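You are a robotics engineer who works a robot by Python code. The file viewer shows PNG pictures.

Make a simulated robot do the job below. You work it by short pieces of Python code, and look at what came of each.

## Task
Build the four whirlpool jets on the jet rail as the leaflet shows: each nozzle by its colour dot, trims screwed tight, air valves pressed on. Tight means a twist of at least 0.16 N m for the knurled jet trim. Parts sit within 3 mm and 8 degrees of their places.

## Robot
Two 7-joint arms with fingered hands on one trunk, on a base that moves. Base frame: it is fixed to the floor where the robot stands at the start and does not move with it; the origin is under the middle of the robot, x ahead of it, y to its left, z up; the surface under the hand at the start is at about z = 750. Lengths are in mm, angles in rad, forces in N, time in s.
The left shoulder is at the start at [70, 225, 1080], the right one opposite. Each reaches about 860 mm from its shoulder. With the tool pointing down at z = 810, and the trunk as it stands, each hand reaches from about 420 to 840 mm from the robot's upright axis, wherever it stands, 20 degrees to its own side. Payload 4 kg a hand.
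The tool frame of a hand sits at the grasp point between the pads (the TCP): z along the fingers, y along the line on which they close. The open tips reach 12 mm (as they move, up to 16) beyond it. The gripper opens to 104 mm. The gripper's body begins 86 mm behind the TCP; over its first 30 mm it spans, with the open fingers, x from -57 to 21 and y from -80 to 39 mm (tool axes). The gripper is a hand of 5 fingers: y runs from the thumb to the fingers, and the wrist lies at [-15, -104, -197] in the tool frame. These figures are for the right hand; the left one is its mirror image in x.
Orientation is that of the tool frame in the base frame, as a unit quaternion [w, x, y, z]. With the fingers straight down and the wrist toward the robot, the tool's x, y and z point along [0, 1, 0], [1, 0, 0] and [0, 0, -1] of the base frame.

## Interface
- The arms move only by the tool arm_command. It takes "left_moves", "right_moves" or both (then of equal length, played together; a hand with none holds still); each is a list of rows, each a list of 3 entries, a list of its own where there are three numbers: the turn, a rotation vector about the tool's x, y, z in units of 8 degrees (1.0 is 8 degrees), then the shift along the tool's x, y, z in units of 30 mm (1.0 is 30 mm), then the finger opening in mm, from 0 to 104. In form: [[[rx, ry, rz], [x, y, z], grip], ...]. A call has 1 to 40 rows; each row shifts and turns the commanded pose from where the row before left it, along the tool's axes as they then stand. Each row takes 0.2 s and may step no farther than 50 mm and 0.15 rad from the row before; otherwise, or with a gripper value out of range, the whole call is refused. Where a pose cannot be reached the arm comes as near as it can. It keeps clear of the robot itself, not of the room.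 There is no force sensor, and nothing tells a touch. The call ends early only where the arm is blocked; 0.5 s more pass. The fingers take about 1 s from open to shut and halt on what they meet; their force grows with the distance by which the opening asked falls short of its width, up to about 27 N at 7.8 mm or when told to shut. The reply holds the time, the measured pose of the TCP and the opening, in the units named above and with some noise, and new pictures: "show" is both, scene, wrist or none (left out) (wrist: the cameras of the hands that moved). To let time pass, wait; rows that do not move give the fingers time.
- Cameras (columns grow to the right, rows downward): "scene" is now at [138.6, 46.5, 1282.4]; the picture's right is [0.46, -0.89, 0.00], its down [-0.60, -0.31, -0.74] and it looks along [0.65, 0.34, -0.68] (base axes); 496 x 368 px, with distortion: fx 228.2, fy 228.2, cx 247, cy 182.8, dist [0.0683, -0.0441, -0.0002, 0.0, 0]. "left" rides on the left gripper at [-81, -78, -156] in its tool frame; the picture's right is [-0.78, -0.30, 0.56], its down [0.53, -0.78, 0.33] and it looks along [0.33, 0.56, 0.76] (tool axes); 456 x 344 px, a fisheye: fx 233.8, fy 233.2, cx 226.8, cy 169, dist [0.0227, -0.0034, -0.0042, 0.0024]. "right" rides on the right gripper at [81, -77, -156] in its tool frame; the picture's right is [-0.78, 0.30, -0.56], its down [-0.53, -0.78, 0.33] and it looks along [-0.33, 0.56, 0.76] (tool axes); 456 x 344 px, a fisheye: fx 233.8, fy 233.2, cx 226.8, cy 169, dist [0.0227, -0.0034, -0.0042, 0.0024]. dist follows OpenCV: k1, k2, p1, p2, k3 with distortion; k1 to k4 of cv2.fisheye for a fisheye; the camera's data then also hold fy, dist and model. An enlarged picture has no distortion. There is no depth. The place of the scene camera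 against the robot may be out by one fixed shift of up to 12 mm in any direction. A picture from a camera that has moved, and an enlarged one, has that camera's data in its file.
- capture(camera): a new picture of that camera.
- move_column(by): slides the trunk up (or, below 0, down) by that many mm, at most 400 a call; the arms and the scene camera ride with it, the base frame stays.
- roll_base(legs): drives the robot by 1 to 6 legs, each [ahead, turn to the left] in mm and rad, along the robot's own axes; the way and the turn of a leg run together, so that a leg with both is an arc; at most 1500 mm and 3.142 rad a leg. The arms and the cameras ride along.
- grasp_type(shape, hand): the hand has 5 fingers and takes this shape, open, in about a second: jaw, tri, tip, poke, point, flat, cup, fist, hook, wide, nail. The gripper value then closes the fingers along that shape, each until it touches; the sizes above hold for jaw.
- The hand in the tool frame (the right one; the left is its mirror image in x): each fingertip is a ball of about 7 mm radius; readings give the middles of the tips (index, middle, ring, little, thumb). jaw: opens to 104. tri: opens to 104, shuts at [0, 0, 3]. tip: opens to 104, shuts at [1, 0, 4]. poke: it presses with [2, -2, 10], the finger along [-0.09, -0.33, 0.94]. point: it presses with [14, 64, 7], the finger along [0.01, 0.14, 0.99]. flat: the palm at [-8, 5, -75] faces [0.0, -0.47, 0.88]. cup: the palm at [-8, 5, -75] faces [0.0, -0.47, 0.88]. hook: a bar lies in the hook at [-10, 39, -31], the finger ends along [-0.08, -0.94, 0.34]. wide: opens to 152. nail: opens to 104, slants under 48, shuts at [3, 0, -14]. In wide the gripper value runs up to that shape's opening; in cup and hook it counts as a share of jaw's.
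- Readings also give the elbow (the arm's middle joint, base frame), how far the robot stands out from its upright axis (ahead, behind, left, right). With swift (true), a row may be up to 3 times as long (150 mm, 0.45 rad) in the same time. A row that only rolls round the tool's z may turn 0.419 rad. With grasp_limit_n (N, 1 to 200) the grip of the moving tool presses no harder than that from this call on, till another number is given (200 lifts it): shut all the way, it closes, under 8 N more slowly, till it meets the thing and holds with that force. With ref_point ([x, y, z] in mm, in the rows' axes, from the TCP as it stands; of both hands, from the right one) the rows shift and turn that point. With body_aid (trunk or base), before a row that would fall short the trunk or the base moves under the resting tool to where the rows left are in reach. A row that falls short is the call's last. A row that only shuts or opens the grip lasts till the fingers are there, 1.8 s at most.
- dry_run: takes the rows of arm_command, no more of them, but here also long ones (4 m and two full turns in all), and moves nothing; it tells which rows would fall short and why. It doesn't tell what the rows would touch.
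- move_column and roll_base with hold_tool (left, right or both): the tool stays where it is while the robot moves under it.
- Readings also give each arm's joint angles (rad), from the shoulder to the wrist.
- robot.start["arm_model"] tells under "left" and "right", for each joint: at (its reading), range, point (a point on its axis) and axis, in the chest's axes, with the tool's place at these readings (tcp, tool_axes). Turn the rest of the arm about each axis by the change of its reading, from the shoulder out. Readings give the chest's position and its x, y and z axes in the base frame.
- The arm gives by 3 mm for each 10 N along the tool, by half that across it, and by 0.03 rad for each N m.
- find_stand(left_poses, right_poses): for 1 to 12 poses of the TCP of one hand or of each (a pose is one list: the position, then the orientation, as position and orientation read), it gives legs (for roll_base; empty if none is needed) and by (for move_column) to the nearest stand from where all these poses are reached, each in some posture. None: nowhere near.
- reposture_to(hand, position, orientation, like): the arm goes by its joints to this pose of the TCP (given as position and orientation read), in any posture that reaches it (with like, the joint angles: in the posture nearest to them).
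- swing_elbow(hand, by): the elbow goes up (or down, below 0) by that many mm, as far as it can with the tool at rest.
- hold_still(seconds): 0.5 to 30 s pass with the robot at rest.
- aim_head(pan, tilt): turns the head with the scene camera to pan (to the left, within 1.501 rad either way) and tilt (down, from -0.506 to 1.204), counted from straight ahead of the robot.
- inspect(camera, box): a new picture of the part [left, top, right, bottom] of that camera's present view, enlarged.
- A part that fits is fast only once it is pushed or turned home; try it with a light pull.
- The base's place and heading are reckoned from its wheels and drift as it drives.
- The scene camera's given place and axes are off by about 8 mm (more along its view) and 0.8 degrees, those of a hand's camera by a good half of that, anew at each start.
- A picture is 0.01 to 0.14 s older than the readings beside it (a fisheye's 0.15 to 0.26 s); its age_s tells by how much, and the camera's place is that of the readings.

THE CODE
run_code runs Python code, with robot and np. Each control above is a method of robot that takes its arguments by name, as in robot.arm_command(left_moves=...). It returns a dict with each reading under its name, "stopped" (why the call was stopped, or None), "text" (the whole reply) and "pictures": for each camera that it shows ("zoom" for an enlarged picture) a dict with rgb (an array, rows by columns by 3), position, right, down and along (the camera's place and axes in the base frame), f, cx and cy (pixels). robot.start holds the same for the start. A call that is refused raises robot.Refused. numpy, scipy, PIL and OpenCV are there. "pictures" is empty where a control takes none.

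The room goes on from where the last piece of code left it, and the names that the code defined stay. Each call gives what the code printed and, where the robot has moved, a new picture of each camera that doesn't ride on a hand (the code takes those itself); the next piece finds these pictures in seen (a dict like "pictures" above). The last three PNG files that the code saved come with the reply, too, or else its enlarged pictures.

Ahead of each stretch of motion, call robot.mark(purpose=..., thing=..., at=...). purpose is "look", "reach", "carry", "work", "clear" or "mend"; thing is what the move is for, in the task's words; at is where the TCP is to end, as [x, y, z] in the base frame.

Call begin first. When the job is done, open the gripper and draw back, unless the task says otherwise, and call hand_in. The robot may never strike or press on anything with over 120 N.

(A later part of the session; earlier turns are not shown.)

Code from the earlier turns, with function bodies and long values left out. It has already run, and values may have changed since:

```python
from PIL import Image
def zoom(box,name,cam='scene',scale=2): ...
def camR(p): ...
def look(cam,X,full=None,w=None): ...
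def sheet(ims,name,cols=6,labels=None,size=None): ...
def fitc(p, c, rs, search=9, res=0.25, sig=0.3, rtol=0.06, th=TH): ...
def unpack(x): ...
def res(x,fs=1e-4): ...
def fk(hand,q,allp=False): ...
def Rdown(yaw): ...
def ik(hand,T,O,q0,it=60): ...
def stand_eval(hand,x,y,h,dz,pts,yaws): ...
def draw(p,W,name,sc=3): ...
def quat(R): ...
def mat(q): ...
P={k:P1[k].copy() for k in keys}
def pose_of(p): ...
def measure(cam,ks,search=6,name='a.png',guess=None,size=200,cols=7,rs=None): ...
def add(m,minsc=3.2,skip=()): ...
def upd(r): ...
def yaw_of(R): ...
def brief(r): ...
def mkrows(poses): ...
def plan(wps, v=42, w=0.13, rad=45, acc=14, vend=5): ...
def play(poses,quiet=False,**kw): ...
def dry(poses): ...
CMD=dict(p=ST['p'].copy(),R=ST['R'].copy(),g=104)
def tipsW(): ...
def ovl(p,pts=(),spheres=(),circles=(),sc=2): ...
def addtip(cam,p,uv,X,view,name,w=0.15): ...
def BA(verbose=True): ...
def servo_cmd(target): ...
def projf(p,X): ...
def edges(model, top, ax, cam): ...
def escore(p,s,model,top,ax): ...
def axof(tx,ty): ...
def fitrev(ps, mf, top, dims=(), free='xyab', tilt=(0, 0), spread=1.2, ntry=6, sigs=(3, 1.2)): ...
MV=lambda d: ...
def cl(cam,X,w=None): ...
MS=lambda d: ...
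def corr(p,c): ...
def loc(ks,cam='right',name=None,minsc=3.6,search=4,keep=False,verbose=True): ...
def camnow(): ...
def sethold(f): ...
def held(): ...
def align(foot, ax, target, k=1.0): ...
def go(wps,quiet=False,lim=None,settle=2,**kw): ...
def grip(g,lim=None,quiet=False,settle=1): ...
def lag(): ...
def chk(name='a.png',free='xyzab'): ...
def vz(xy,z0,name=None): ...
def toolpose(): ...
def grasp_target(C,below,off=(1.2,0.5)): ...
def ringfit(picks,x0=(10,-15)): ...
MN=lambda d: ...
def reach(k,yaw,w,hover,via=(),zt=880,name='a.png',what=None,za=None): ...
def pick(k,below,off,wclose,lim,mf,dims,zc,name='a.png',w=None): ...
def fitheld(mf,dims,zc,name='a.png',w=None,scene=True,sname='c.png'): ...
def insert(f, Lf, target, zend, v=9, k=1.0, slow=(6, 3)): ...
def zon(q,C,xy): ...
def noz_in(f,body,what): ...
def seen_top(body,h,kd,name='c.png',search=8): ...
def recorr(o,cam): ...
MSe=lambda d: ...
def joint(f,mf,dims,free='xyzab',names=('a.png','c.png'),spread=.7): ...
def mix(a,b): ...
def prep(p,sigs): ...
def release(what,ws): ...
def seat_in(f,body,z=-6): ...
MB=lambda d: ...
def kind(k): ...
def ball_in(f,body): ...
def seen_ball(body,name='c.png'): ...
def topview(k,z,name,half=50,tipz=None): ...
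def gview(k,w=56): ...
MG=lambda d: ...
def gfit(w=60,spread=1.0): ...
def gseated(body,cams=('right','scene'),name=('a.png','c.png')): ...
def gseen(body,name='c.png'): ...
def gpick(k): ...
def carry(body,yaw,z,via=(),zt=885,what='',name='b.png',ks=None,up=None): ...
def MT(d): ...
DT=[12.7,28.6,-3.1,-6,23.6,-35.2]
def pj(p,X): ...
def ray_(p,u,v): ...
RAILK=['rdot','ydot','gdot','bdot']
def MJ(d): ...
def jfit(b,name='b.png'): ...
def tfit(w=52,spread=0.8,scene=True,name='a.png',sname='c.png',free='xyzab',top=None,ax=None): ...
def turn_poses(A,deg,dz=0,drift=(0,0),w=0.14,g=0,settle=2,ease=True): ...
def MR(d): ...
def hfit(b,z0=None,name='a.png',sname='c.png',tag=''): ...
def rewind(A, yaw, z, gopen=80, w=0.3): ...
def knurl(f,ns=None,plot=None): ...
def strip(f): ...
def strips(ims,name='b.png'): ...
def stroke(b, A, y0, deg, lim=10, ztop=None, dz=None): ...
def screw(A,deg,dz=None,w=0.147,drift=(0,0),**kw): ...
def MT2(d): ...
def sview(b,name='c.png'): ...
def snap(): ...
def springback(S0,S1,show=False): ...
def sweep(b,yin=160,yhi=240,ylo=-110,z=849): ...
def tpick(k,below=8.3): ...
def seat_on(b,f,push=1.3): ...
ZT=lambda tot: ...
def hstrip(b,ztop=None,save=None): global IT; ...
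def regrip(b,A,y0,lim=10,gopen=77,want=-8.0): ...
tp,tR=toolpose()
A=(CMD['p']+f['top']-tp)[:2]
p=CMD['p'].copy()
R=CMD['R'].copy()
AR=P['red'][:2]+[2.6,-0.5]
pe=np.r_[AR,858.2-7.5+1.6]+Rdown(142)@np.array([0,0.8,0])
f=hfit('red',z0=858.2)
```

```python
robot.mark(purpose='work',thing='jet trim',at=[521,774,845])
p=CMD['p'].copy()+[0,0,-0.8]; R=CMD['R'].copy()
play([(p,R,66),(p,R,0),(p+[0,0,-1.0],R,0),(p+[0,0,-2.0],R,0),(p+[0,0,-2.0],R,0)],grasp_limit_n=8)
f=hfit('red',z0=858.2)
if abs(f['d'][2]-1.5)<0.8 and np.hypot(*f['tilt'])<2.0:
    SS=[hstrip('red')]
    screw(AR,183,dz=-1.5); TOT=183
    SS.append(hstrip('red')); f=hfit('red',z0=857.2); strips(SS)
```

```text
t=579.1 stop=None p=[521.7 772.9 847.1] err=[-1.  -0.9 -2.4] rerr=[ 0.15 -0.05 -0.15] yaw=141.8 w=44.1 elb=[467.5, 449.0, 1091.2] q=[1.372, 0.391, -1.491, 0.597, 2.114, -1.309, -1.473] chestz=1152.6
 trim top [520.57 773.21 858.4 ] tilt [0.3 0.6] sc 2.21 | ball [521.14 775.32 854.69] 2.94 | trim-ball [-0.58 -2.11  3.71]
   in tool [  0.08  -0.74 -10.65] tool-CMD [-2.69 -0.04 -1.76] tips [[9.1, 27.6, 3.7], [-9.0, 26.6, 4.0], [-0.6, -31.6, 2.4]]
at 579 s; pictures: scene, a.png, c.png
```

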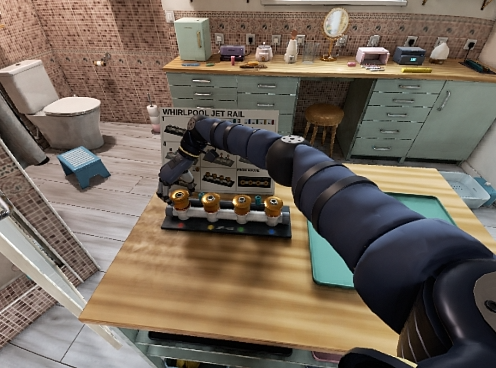

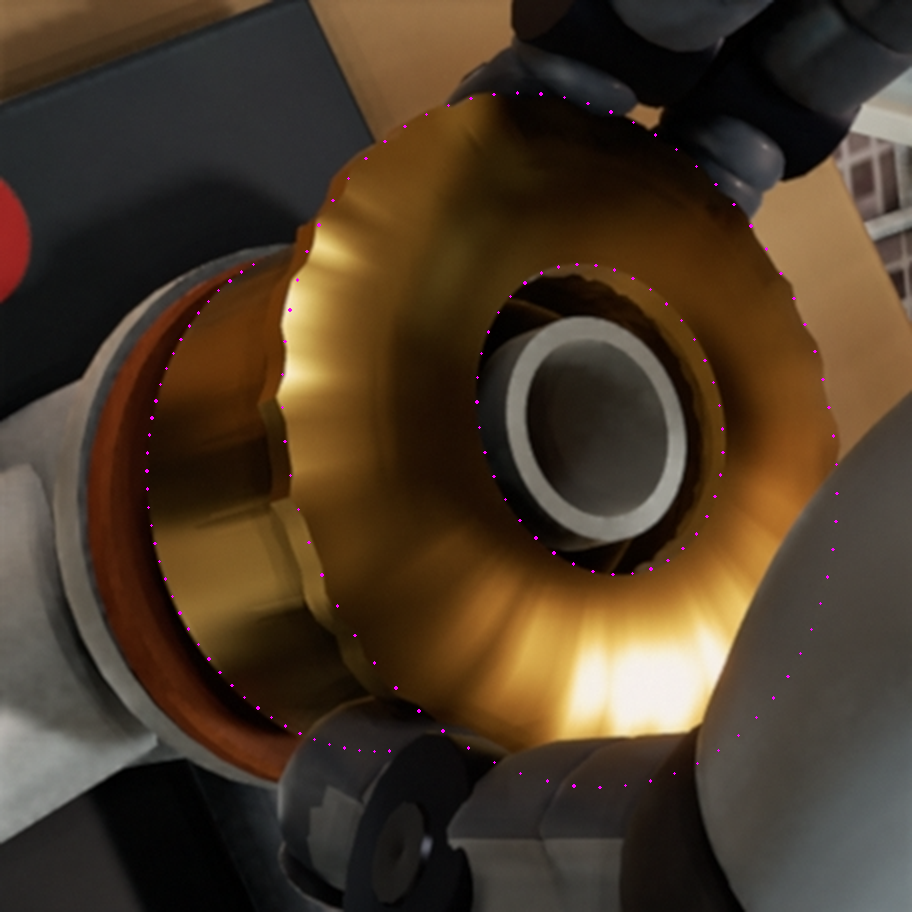

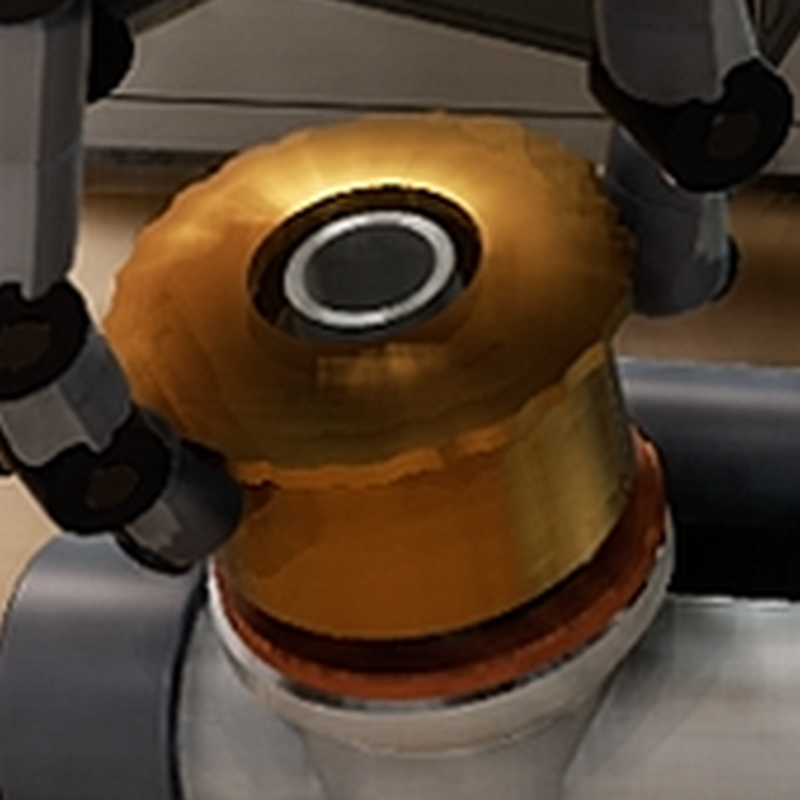

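```python
SS=[hstrip('red')]
screw(AR,183,dz=-1.2); TOT=183
SS.append(hstrip('red')); f=hfit('red',z0=857.2); strips(SS)
```

```text
hand fit: in tool [  0.05  -0.62 -10.49] 1.44 tips [[9.1, 27.6, 3.7], [-9.0, 26.6, 4.0], [-0.6, -31.6, 2.4]]
t=584.2 stop=None p=[522.2 772.1 845.8] err=[-1.8 -0.7 -2.5] rerr=[-0.07 -0.41 -0.33] yaw=-41.3 w=41.3 elb=[395.3, 529.8, 1113.5] q=[1.47, 0.059, -1.841, 0.637, 1.223, -1.737, 2.251] chestz=1152.7
   hand fit: in tool [  1.49  -2.3  -11.74] 1.46 tips [[9.2, 25.7, 3.7], [-7.9, 25.6, 3.3], [0.9, -33.2, 2.6]]
 trim top [520.78 773.67 856.86] tilt [ 0.2 -0.3] sc 1.79 | ball [521.42 773.69 856.59] 2.89 | trim-ball [-0.64 -0.03  0.27]
   in tool [  0.95  -1.83 -10.74] tool-CMD [-2.37 -1.16 -2.15] tips [[9.2, 25.7, 3.7], [-7.9, 25.6, 3.3], [0.9, -33.2, 2.6]]
at 584 s; pictures: scene, a.png, c.png, b.png
```

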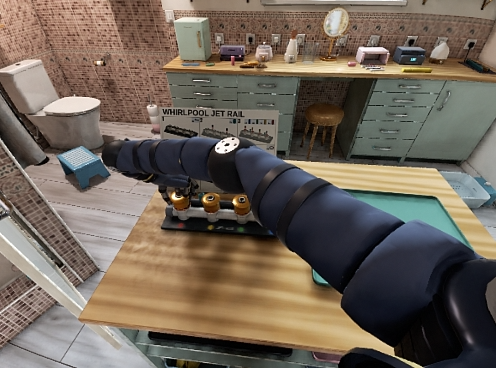

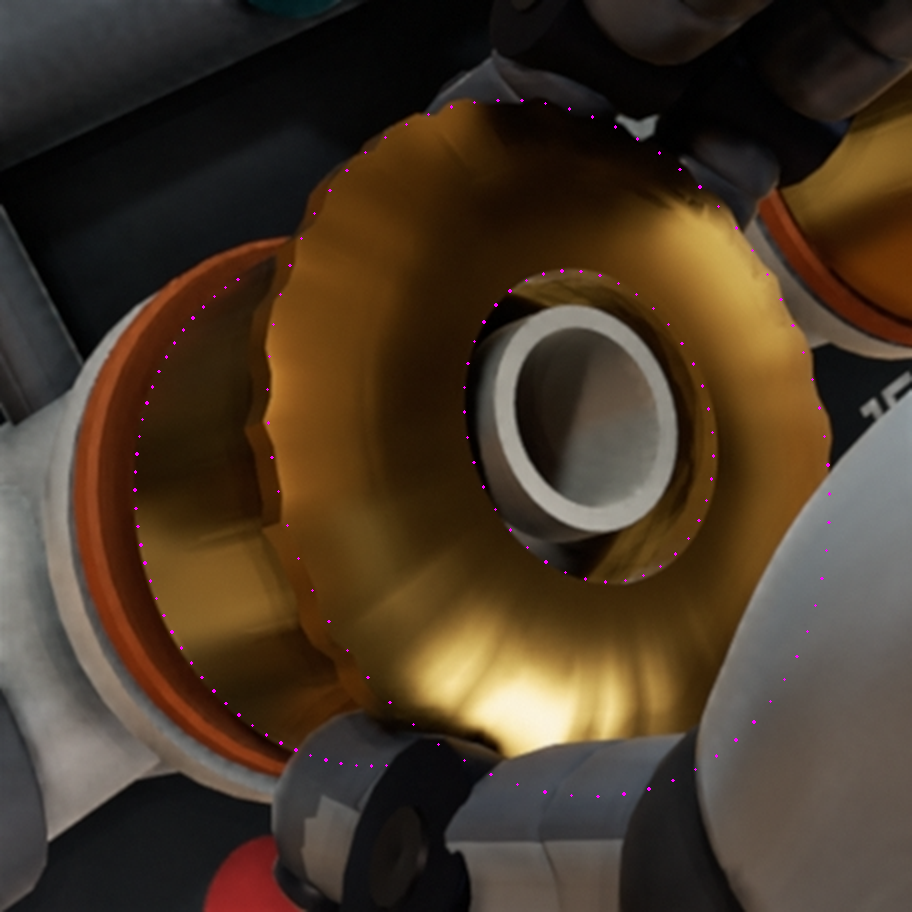

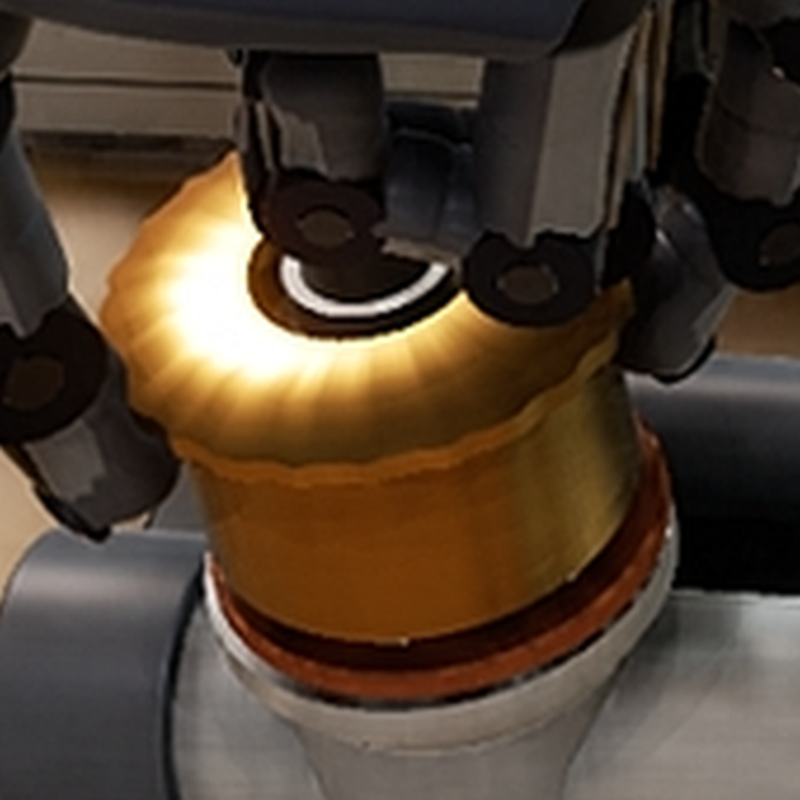

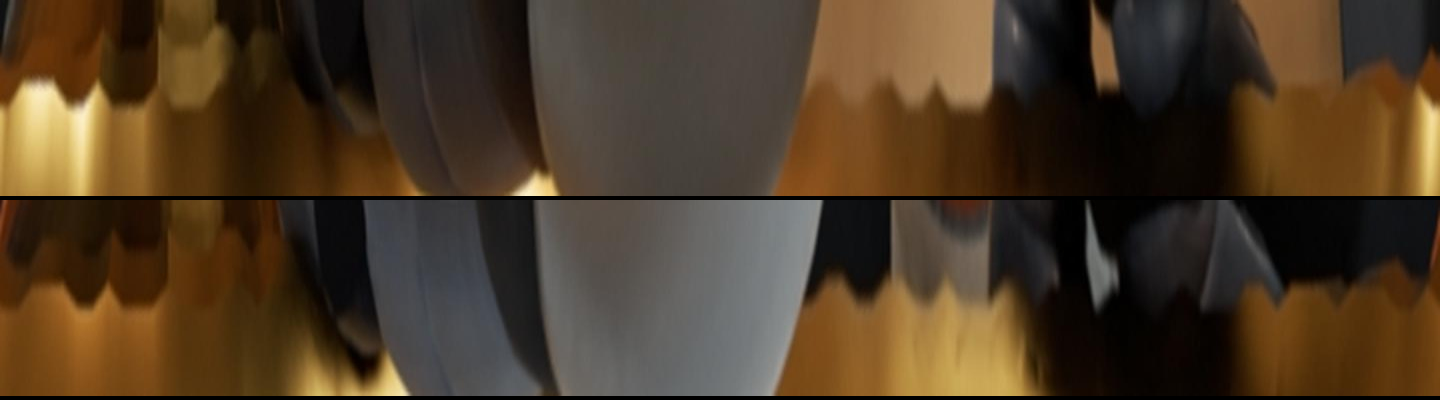

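```python
SS=[]
for i in range(2):
    regrip('red',AR,145,want=-9.0); SS.append(hstrip('red'))
    screw(AR,189,dz=-1.1); TOT+=189
    SS.append(hstrip('red',save='a.png'))
sview('red'); strips(SS); print(TOT)
```

```text
t=590.7 stop=None p=[520.4 772.4 847.8] err=[-2.3 -1.4 -3.2] rerr=[-0.1  -0.05 -0.13] yaw=144.9 w=47.7 elb=[460.6, 458.6, 1088.9] q=[1.368, 0.349, -1.443, 0.518, 2.079, -1.374, -1.536] chestz=1152.2
   hand fit: in tool [ 0.48 -1.92 -9.65] 1.62 tips [[9.4, 29.7, 5.9], [-8.8, 29.1, 3.8], [-0.3, -36.3, 2.7]]
t=596.6 stop=None p=[523.2 772.9 846.5] err=[-0.8  0.1 -3.4] rerr=[-0.35  0.23  0.05] yaw=-43.9 w=42.6 elb=[380.4, 534.4, 1103.6] q=[1.414, 0.031, -1.681, 0.553, 1.079, -1.787, 2.225] chestz=1156.8
   hand fit: in tool [  1.17  -1.86 -10.  ] 1.55 tips [[9.0, 27.1, 3.8], [-9.0, 25.8, 3.9], [-0.5, -33.3, 3.1]]
t=602.6 stop=None p=[521.3 774.2 850. ] err=[-1.4  0.4 -0.9] rerr=[-0.15 -0.21 -0.38] yaw=144.6 w=50.9 elb=[454.3, 460.3, 1090.4] q=[1.349, 0.34, -1.384, 0.51, 2.021, -1.381, -1.532] chestz=1157.1
   hand fit: in tool [ 1.25 -2.48 -5.45] 1.77 tips [[8.3, 31.7, 4.2], [-8.6, 31.0, 4.5], [0.0, -35.9, 2.6]]
t=607.9 stop=None p=[522.6 772.2 847.3] err=[-1.4 -0.6 -2.5] rerr=[ 0.12  0.3  -0.35] yaw=-44.4 w=45.9 elb=[385.7, 529.7, 1099.0] q=[1.391, 0.037, -1.592, 0.557, 0.995, -1.805, 2.22] chestz=1159.0
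   hand fit: in tool [ 1.16 -1.12 -6.59] 1.57 tips [[8.8, 29.0, 4.3], [-9.3, 27.8, 3.8], [1.2, -34.2, 3.3]]
loc scene [ 0.03 -0.06 -0.17] [ 0.7 -0.8 -1.7] {'rdot': 0.01, 'ydot': 0.03, 'gdot': 0.04}
561
at 608 s; pictures: scene, a.png, c.png, b.png
```

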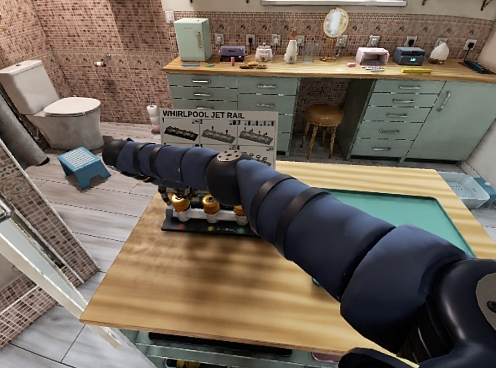

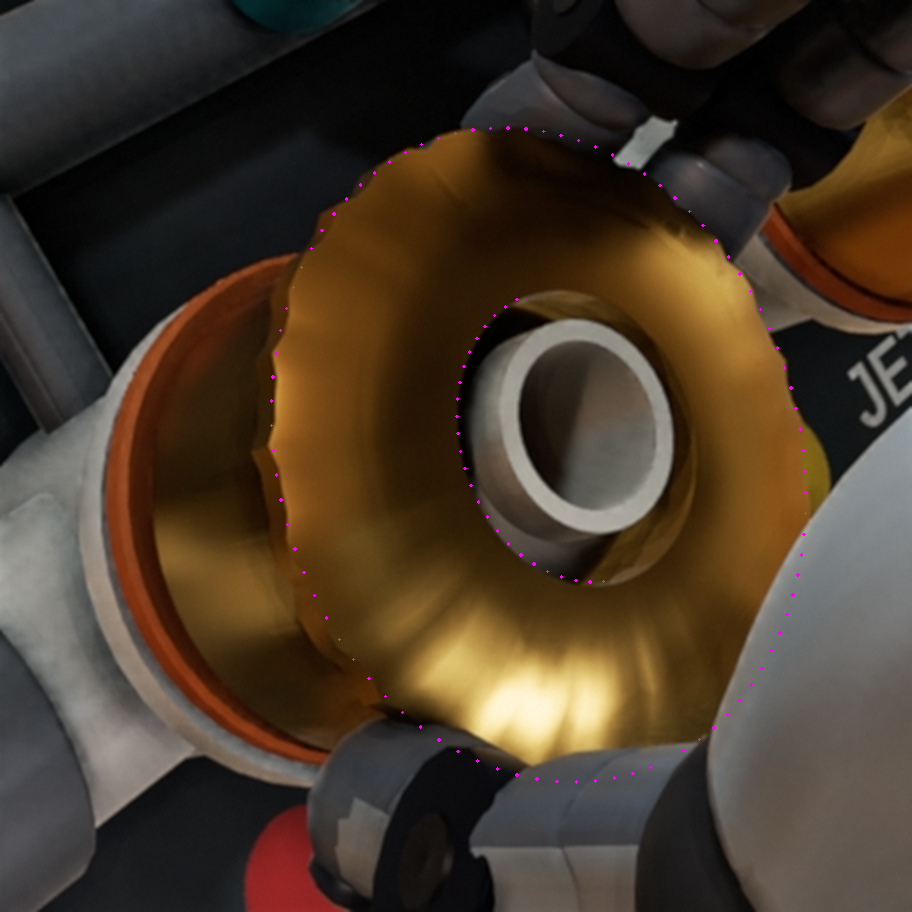

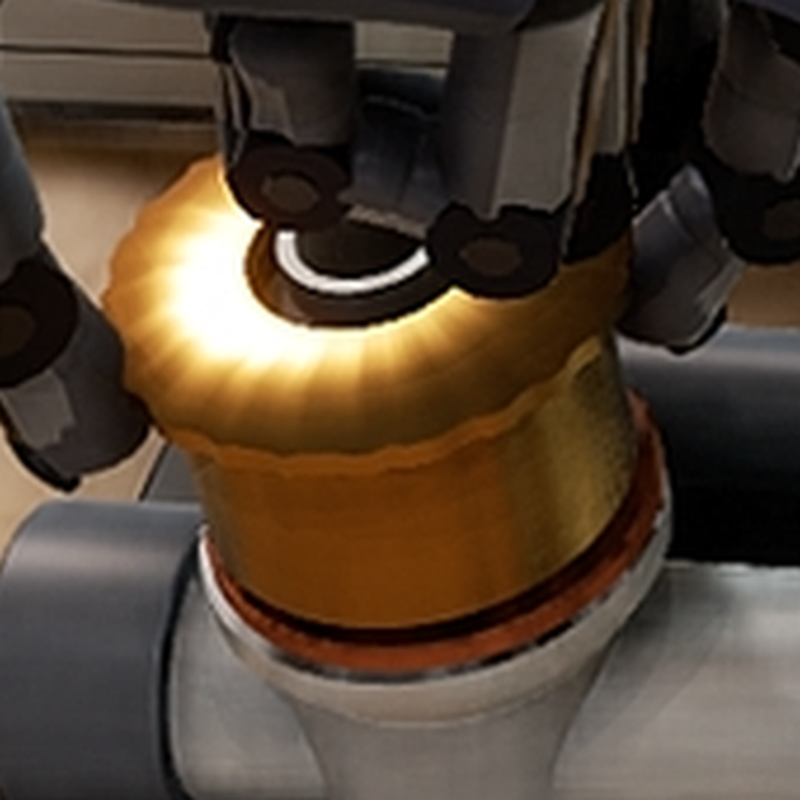

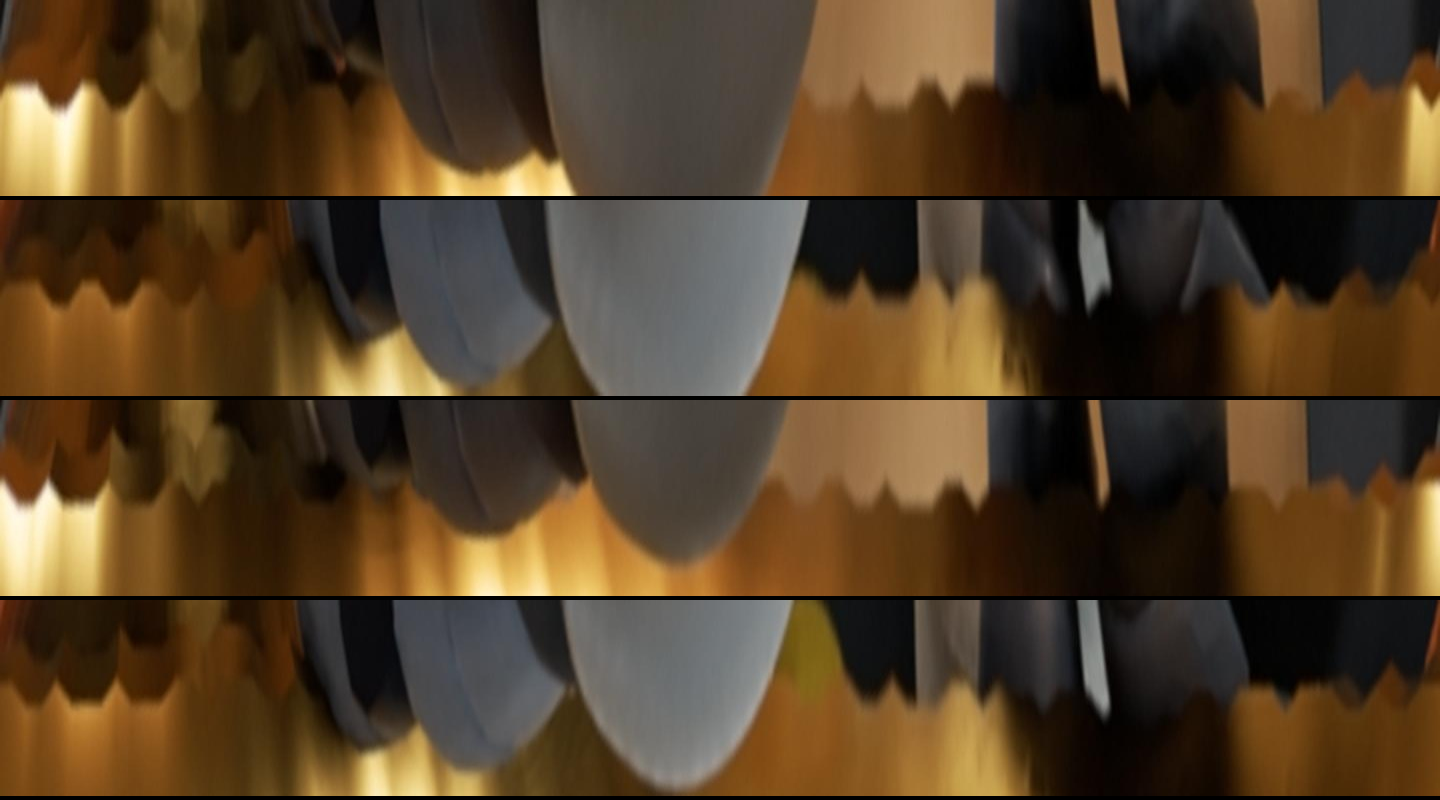

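```python
SS=[]
for i in range(2):
    regrip('red',AR,145,want=-8.5); SS.append(hstrip('red'))
    screw(AR,188,dz=-1.1); TOT+=188
    SS.append(hstrip('red',save='a.png'))
sview('red'); strips(SS); print(TOT)
```

```text
t=614.9 stop=None p=[520.5 774.2 848.4] err=[-2.2  0.4  0.5] rerr=[ 0.11 -0.2  -0.49] yaw=144.5 w=46.1 elb=[457.1, 461.0, 1088.6] q=[1.346, 0.346, -1.372, 0.524, 2.007, -1.377, -1.524] chestz=1155.2
   hand fit: in tool [ 0.32 -2.19 -6.13] 1.49 tips [[8.8, 27.7, 3.8], [-8.0, 27.7, 3.9], [-0.3, -34.7, 2.9]]
t=620.2 stop=None p=[522.8 774.3 845.4] err=[-1.2  1.5 -1.4] rerr=[ 0.21  0.09 -0.33] yaw=-43.3 w=45.0 elb=[387.0, 529.2, 1097.9] q=[1.388, 0.047, -1.578, 0.581, 0.976, -1.806, 2.215] chestz=1155.9
   hand fit: in tool [ 0.35 -1.08 -7.71] 1.47 tips [[8.8, 27.7, 3.8], [-9.6, 28.1, 4.0], [0.4, -33.5, 2.5]]
t=626.6 stop=None p=[520.5 774.8 846.4] err=[-2.2  1.   0.4] rerr=[ 0.15 -0.05 -0.23] yaw=144.8 w=47.1 elb=[454.0, 464.6, 1088.8] q=[1.344, 0.325, -1.384, 0.476, 2.025, -1.384, -1.555] chestz=1157.5
   hand fit: in tool [ 1.52 -2.54 -6.16] 1.6 tips [[10.1, 29.2, 4.6], [-9.6, 28.1, 4.0], [-0.1, -35.1, 3.2]]
t=631.9 stop=None p=[521.7 772.7 845. ] err=[-2.3 -0.1  0.1] rerr=[ 0.21  0.09 -0.23] yaw=-43.2 w=43.2 elb=[389.9, 529.0, 1097.0] q=[1.389, 0.042, -1.606, 0.572, 0.998, -1.792, 2.22] chestz=1158.1
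   hand fit: in tool [ 1.11 -1.63 -8.88] 1.45 tips [[9.5, 28.4, 3.7], [-8.9, 27.3, 3.5], [-0.4, -32.8, 3.1]]
loc scene [ 0.03 -0.06 -0.16] [ 0.6 -0.8 -1.5] {'rdot': 0.01, 'ydot': 0.03, 'gdot': 0.04}
937
at 632 s; pictures: scene, a.png, c.png, b.png
```

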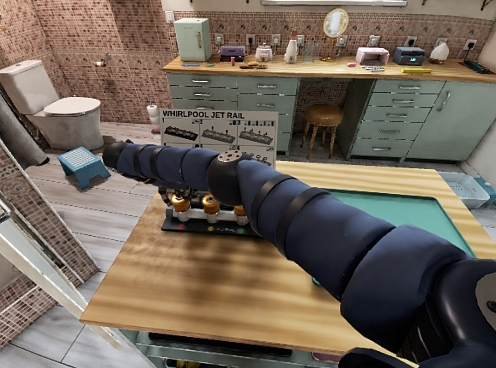

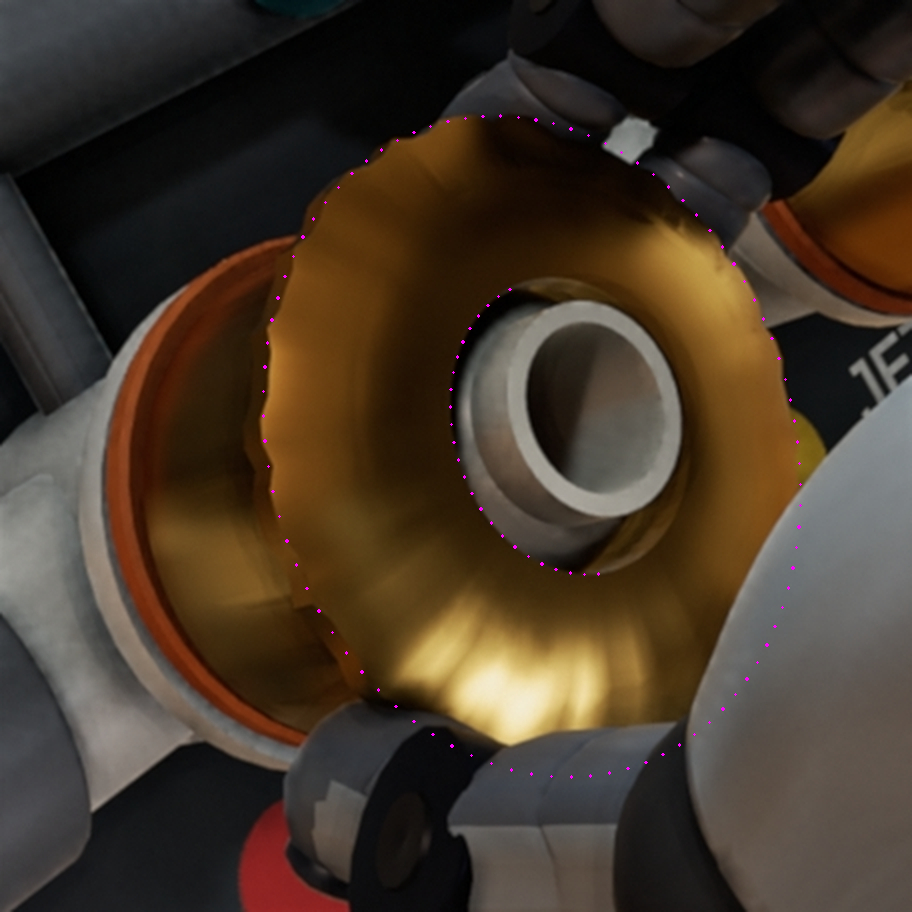

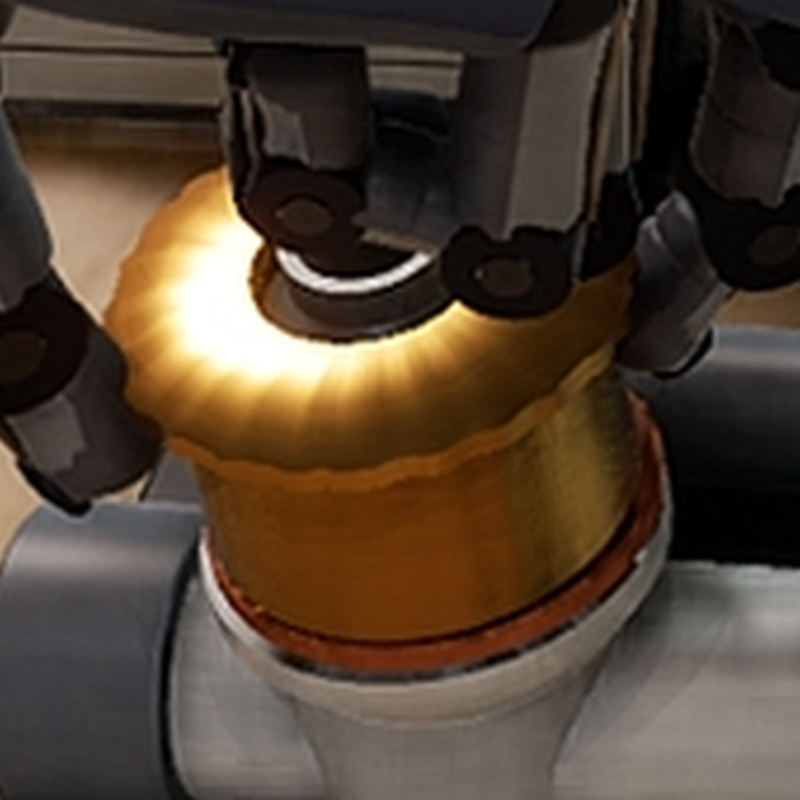

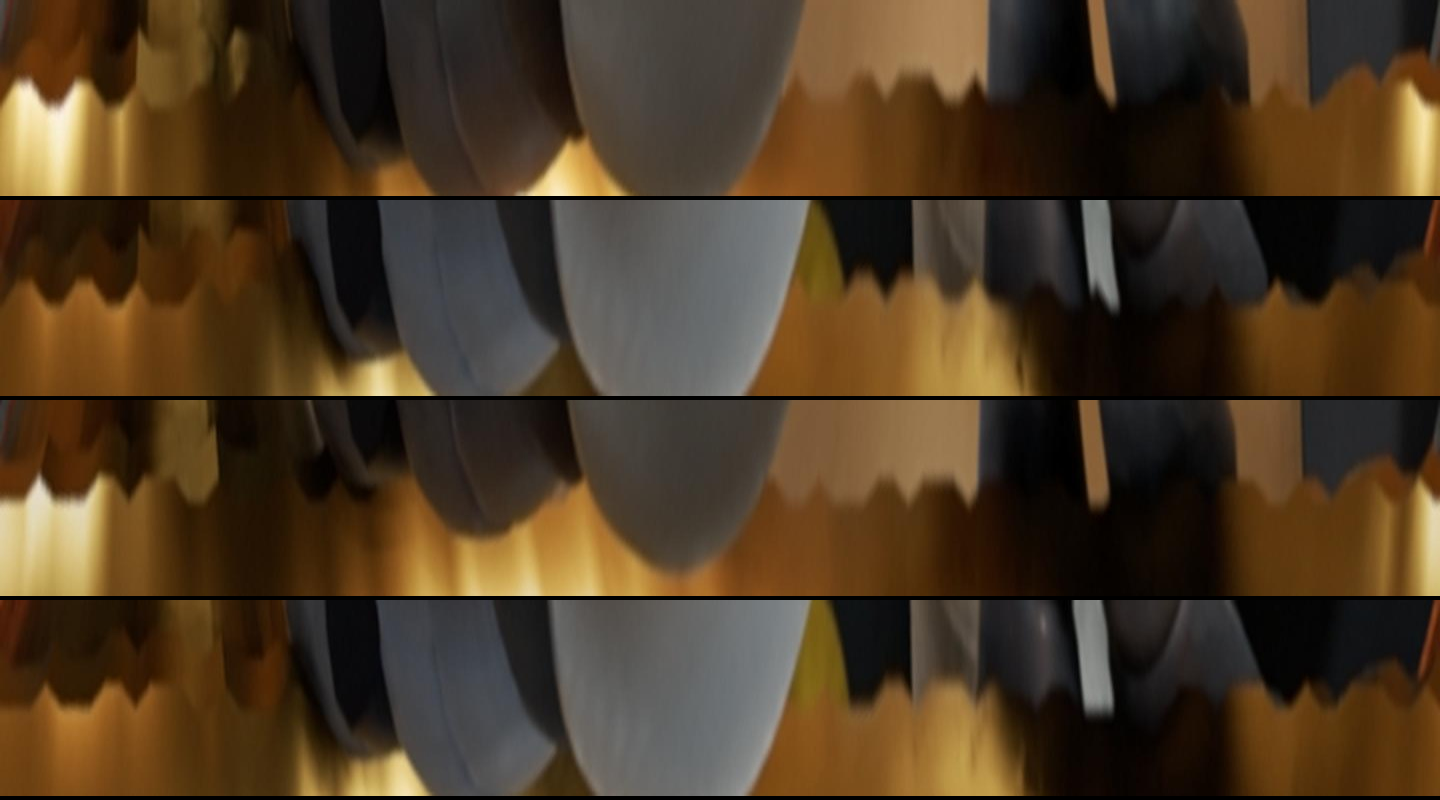

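```python
SS=[]
regrip('red',AR,144,lim=11,want=-8.5); SS.append(hstrip('red'))
screw(AR,153,dz=-0.9); TOT+=153
SS.append(hstrip('red',save='a.png'))
sview('red'); strips(SS); print(TOT)
```

```text
t=637.9 stop=None p=[520.9 774.1 846. ] err=[-1.8  0.3  0.7] rerr=[ 0.05 -0.1  -0.25] yaw=143.7 w=49.0 elb=[456.7, 458.0, 1088.7] q=[1.337, 0.347, -1.367, 0.524, 2.005, -1.365, -1.517] chestz=1157.9
   hand fit: in tool [ 1.49 -3.59 -5.45] 1.63 tips [[8.2, 29.5, 4.0], [-8.5, 29.3, 2.9], [1.0, -35.9, 2.7]]
t=642.5 stop=None p=[523.9 774.2 844.3] err=[-0.3  1.  -0.1] rerr=[0.17 0.15 0.24] yaw=-8.8 w=44.2 elb=[453.5, 473.4, 1104.2] q=[1.424, 0.311, -1.684, 1.114, 0.911, -1.599, 1.958] chestz=1154.9
   hand fit: in tool [-0.39 -1.86 -8.37] 1.53 tips [[9.1, 27.7, 3.4], [-8.7, 27.5, 4.1], [-1.5, -33.9, 3.7]]
loc scene [ 0.07 -0.05 -0.11] [ 0.6 -1.  -1.8] {'rdot': 0.08, 'ydot': 0.1, 'gdot': 0.04, 'bdot': 0.04}
1090
at 642 s; pictures: scene, a.png, c.png, b.png
```

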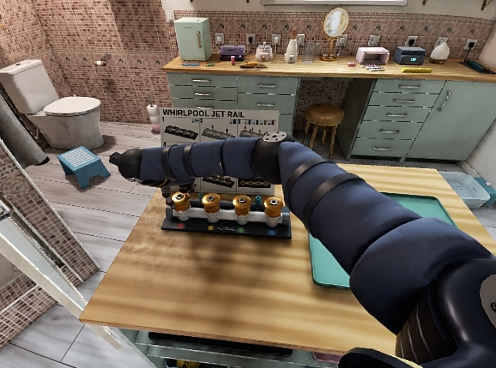

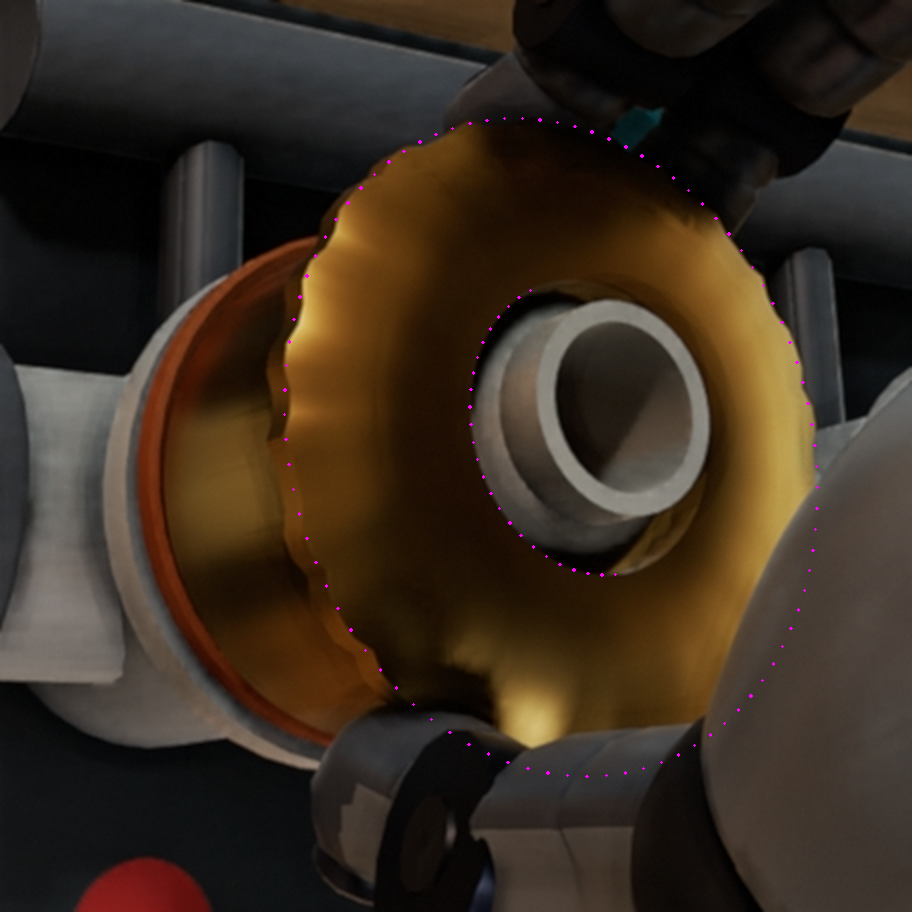

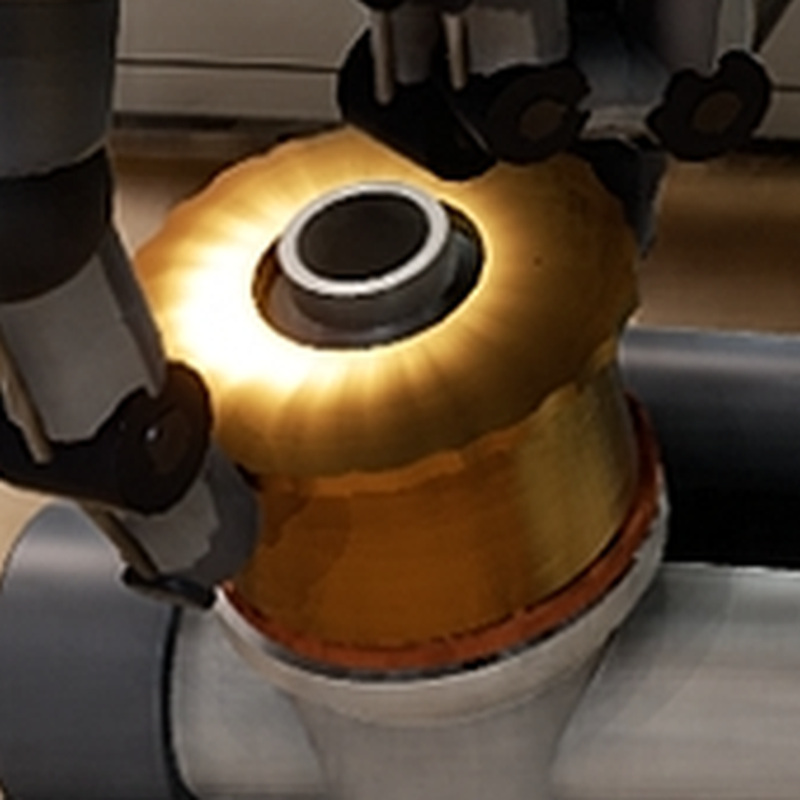

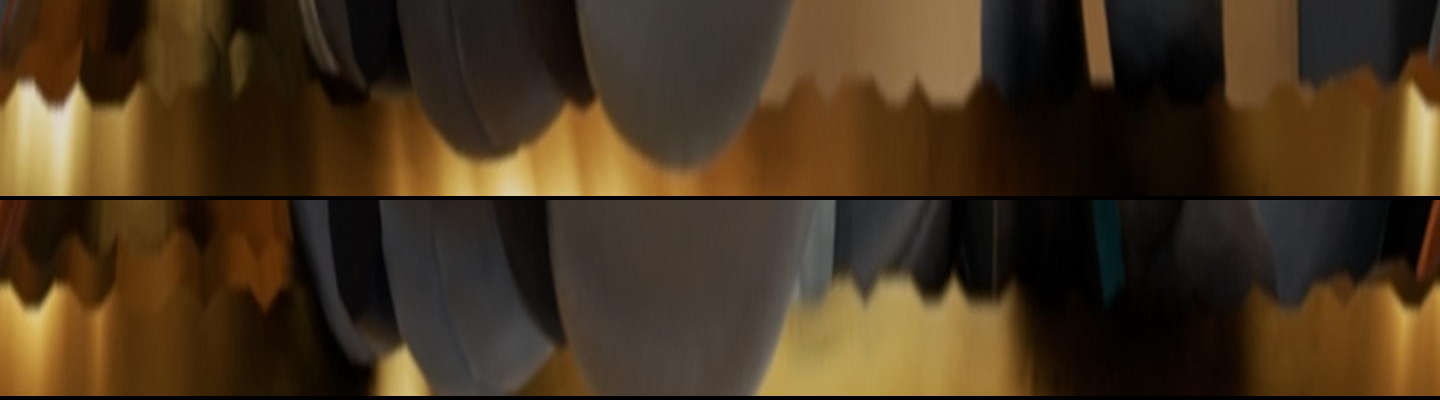

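```python
SS=SS[-1:]
screw(AR,16,dz=0,w=0.11); SS.append(hstrip('red'))
screw(AR,13,dz=0,w=0.11); SS.append(hstrip('red',save='a.png')); strips(SS); S0=snap()
robot.mark(purpose='clear',thing='jet trim',at=CMD['p'].round().tolist())
play([(CMD['p'].copy(),CMD['R'].copy(),77),(CMD['p'].copy(),CMD['R'].copy(),77)])
S1=snap(); om=springback(S0,S1,False); sview('red')
```

```text
t=643.8 stop=None p=[524.7 775.6 842.7] err=[ 0.6  2.6 -1.7] rerr=[0.45 0.15 0.92] yaw=-24.1 w=43.8 elb=[428.5, 498.3, 1097.6] q=[1.403, 0.206, -1.634, 0.916, 0.941, -1.71, 2.091] chestz=1154.8
   hand fit: in tool [-2.47 -1.28 -8.11] 1.47 tips [[10.0, 26.0, 3.7], [-7.8, 28.6, 3.6], [-0.3, -33.7, 3.5]]
t=645.5 stop=None p=[522.1 775.4 842.4] err=[-1.9  2.6 -2. ] rerr=[0.05 0.15 0.1 ] yaw=-37.9 w=42.5 elb=[400.7, 521.7, 1091.2] q=[1.388, 0.094, -1.592, 0.689, 0.963, -1.787, 2.187] chestz=1154.7
   hand fit: in tool [-3.08 -2.52 -8.92] 1.45 tips [[9.5, 25.1, 4.1], [-9.1, 26.5, 3.6], [4.3, -32.9, 3.6]]
t=647.8 stop=None p=[521.8 772.7 846.2] err=[-2.2 -0.1  1.8] rerr=[-0.05 -0.15 -0.05] yaw=-38.0 w=76.0 elb=[401.4, 521.7, 1095.5] q=[1.391, 0.096, -1.592, 0.693, 0.962, -1.796, 2.19] chestz=1153.8
spring-back by pictures deg [-0.09 -0.65 -0.34] TCP shift [-1.34 -1.79  3.28] n 288 res 0.074 -> twist 0.20 N m | by readings [-0.11 -0.31 -0.15]
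loc scene [-0.31  0.07  1.14] [1.8 1.2 6.1] {'rdot': 0.13, 'ydot': 0.03, 'gdot': 0.1}
at 648 s; pictures: scene, a.png, b.png, c.png
```

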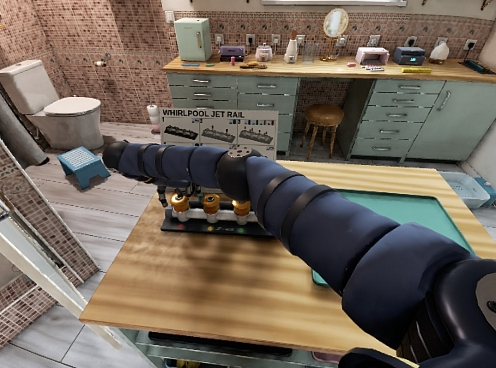

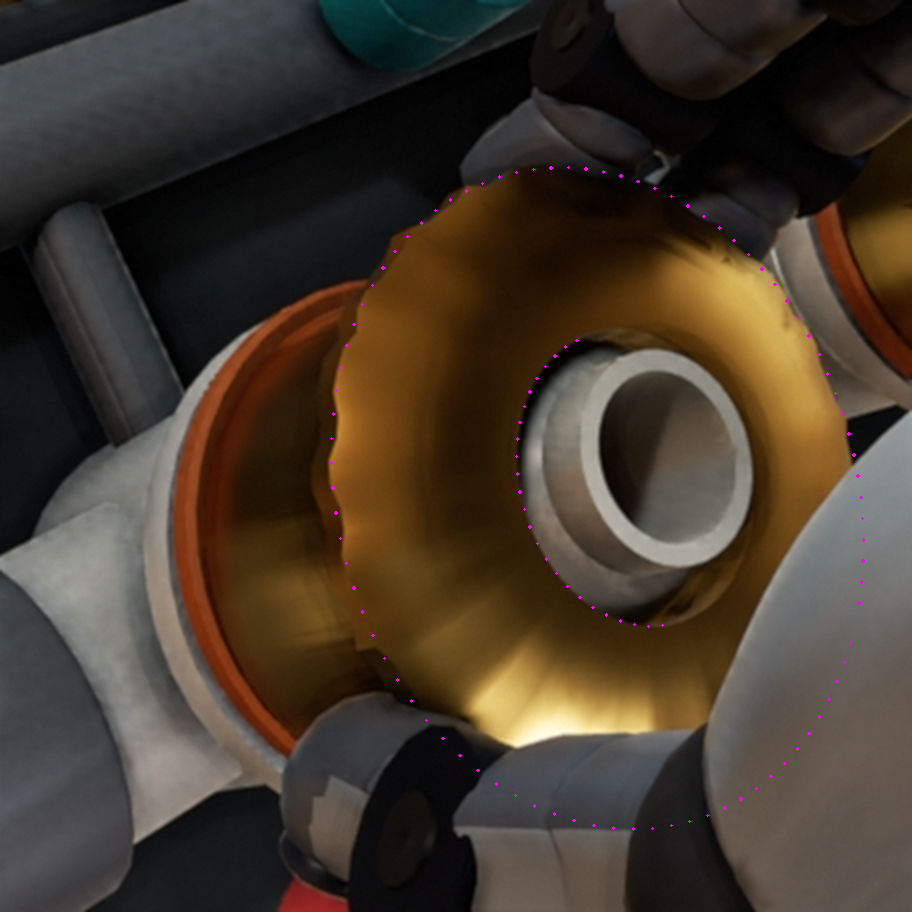

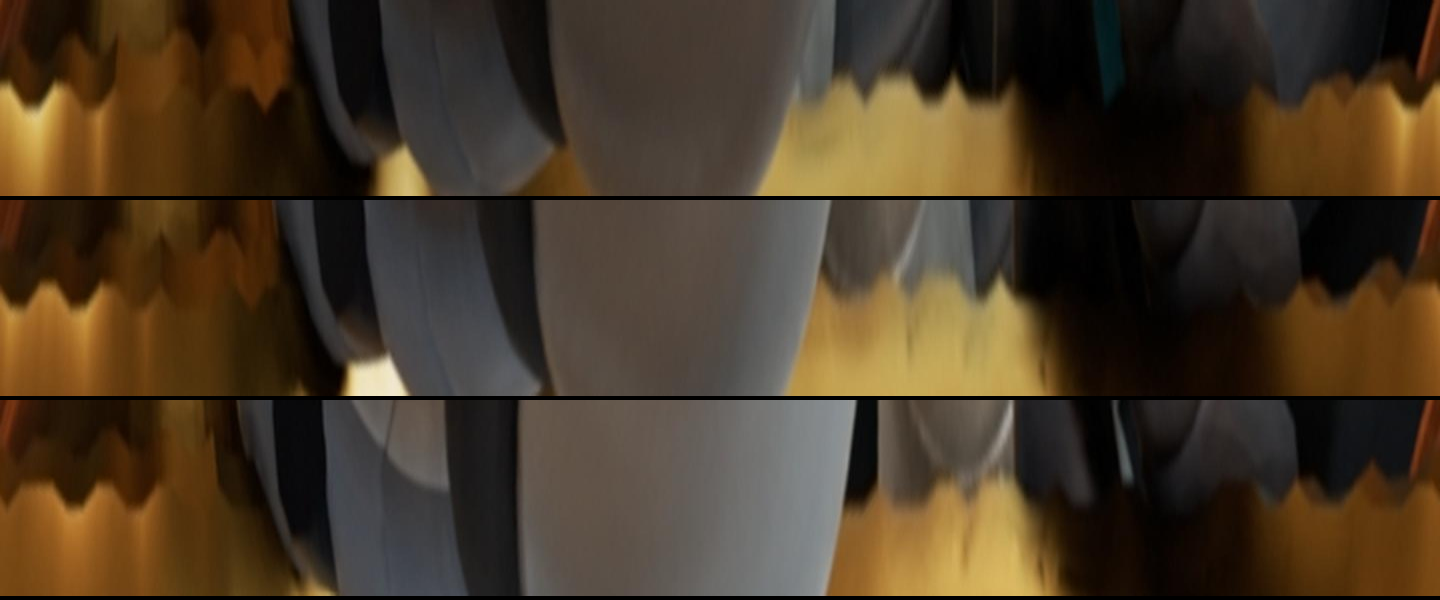

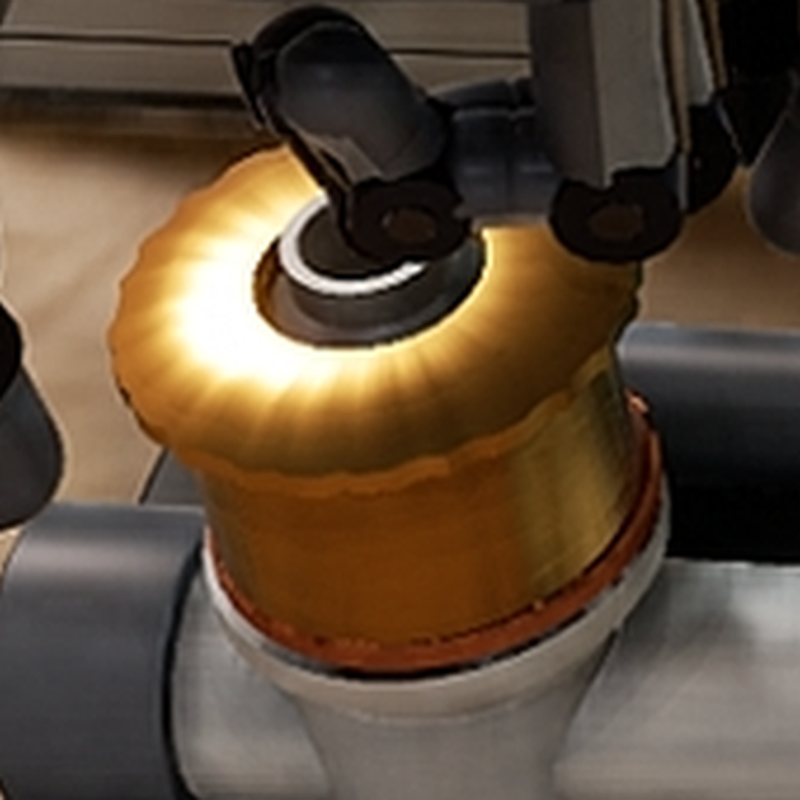

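```python
robot.mark(purpose='clear',thing='jet trim',at=[560,330,950])
p=CMD['p'].copy()
ps=plan([(p+[0,0,50],None,80),([520,600,935],0,95),([560,330,950],30,104)],rad=40)
ps+=[ps[-1]]*2
t=dry(ps); print(t[:200])
if t.startswith('every'): play(ps)
loc(RAILK,cam='scene')
ims=[]
for b in ['red','yellow','green','blue']:
    p2=cl('scene',P[b]+[0,0,2],42)
    top=np.r_[P[b][:2],851.8]
    f=fitrev([p2],lambda d:[('c',12.7,0,'near',30),('c',28.6,-3.1,'all',90)],top,free='z',spread=0.6)
    g=fitrev([p2],MR,P['pb_'+b],free='xy',spread=0.7)
    print(b,'trim top',f['top'][2].round(2),round(f['sc'],2),'ball',(g['top']-P['pb_'+b]).round(2))
    uv=pj(p2,P[b]+[0,0,6])[0]*2
    ims.append(Image.fromarray(p2['rgb']).resize((992,738),Image.LANCZOS).crop((int(uv[0]-170),int(uv[1]-170),int(uv[0]+170),int(uv[1]+170))))
sheet(ims,'c.png',cols=2,size=600)
zoom([150,165,305,250],'b.png',scale=3)
r=robot.capture(camera='right'); Image.fromarray(r['pictures']['right']['rgb']).resize((912,688),Image.LANCZOS).save('a.png')
```

```text
every row is in reach
right fingertips at the last pose, as now bent (base frame): [[592.0, 361.0, 948.0], [601.0, 345.0, 948.0], [563.0, 305.0, 1007.0], [568.0, 294.0, 1014.0], [516.0, 307.0, 949.0]]
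t=651.7 stop=None p=[556.9 329.2 952.6] err=[-3.1 -0.8  2.6] rerr=[ 0.3  -0.17 -0.26] yaw=29.7 w=100.5 elb=[356.1, -26.1, 1138.5] q=[1.689, 2.066, -1.676, 2.384, 1.07, -1.141, 0.833] chestz=1157.1
loc scene [-0.33  0.08  1.21] [1.7 1.2 6.5] {'rdot': 0.15, 'ydot': 0.06, 'gdot': 0.08, 'bdot': 0.02}
red trim top 851.84 2.87 ball [ 0.79 -0.25  0.  ]
yellow trim top 852.19 2.64 ball [-0.46 -0.51  0.  ]
green trim top 851.83 2.31 ball [-0.63 -0.31  0.  ]
blue trim top 851.6 2.45 ball [0.04 0.29 0.  ]
at 652 s; pictures: scene, c.png, b.png, a.png
```

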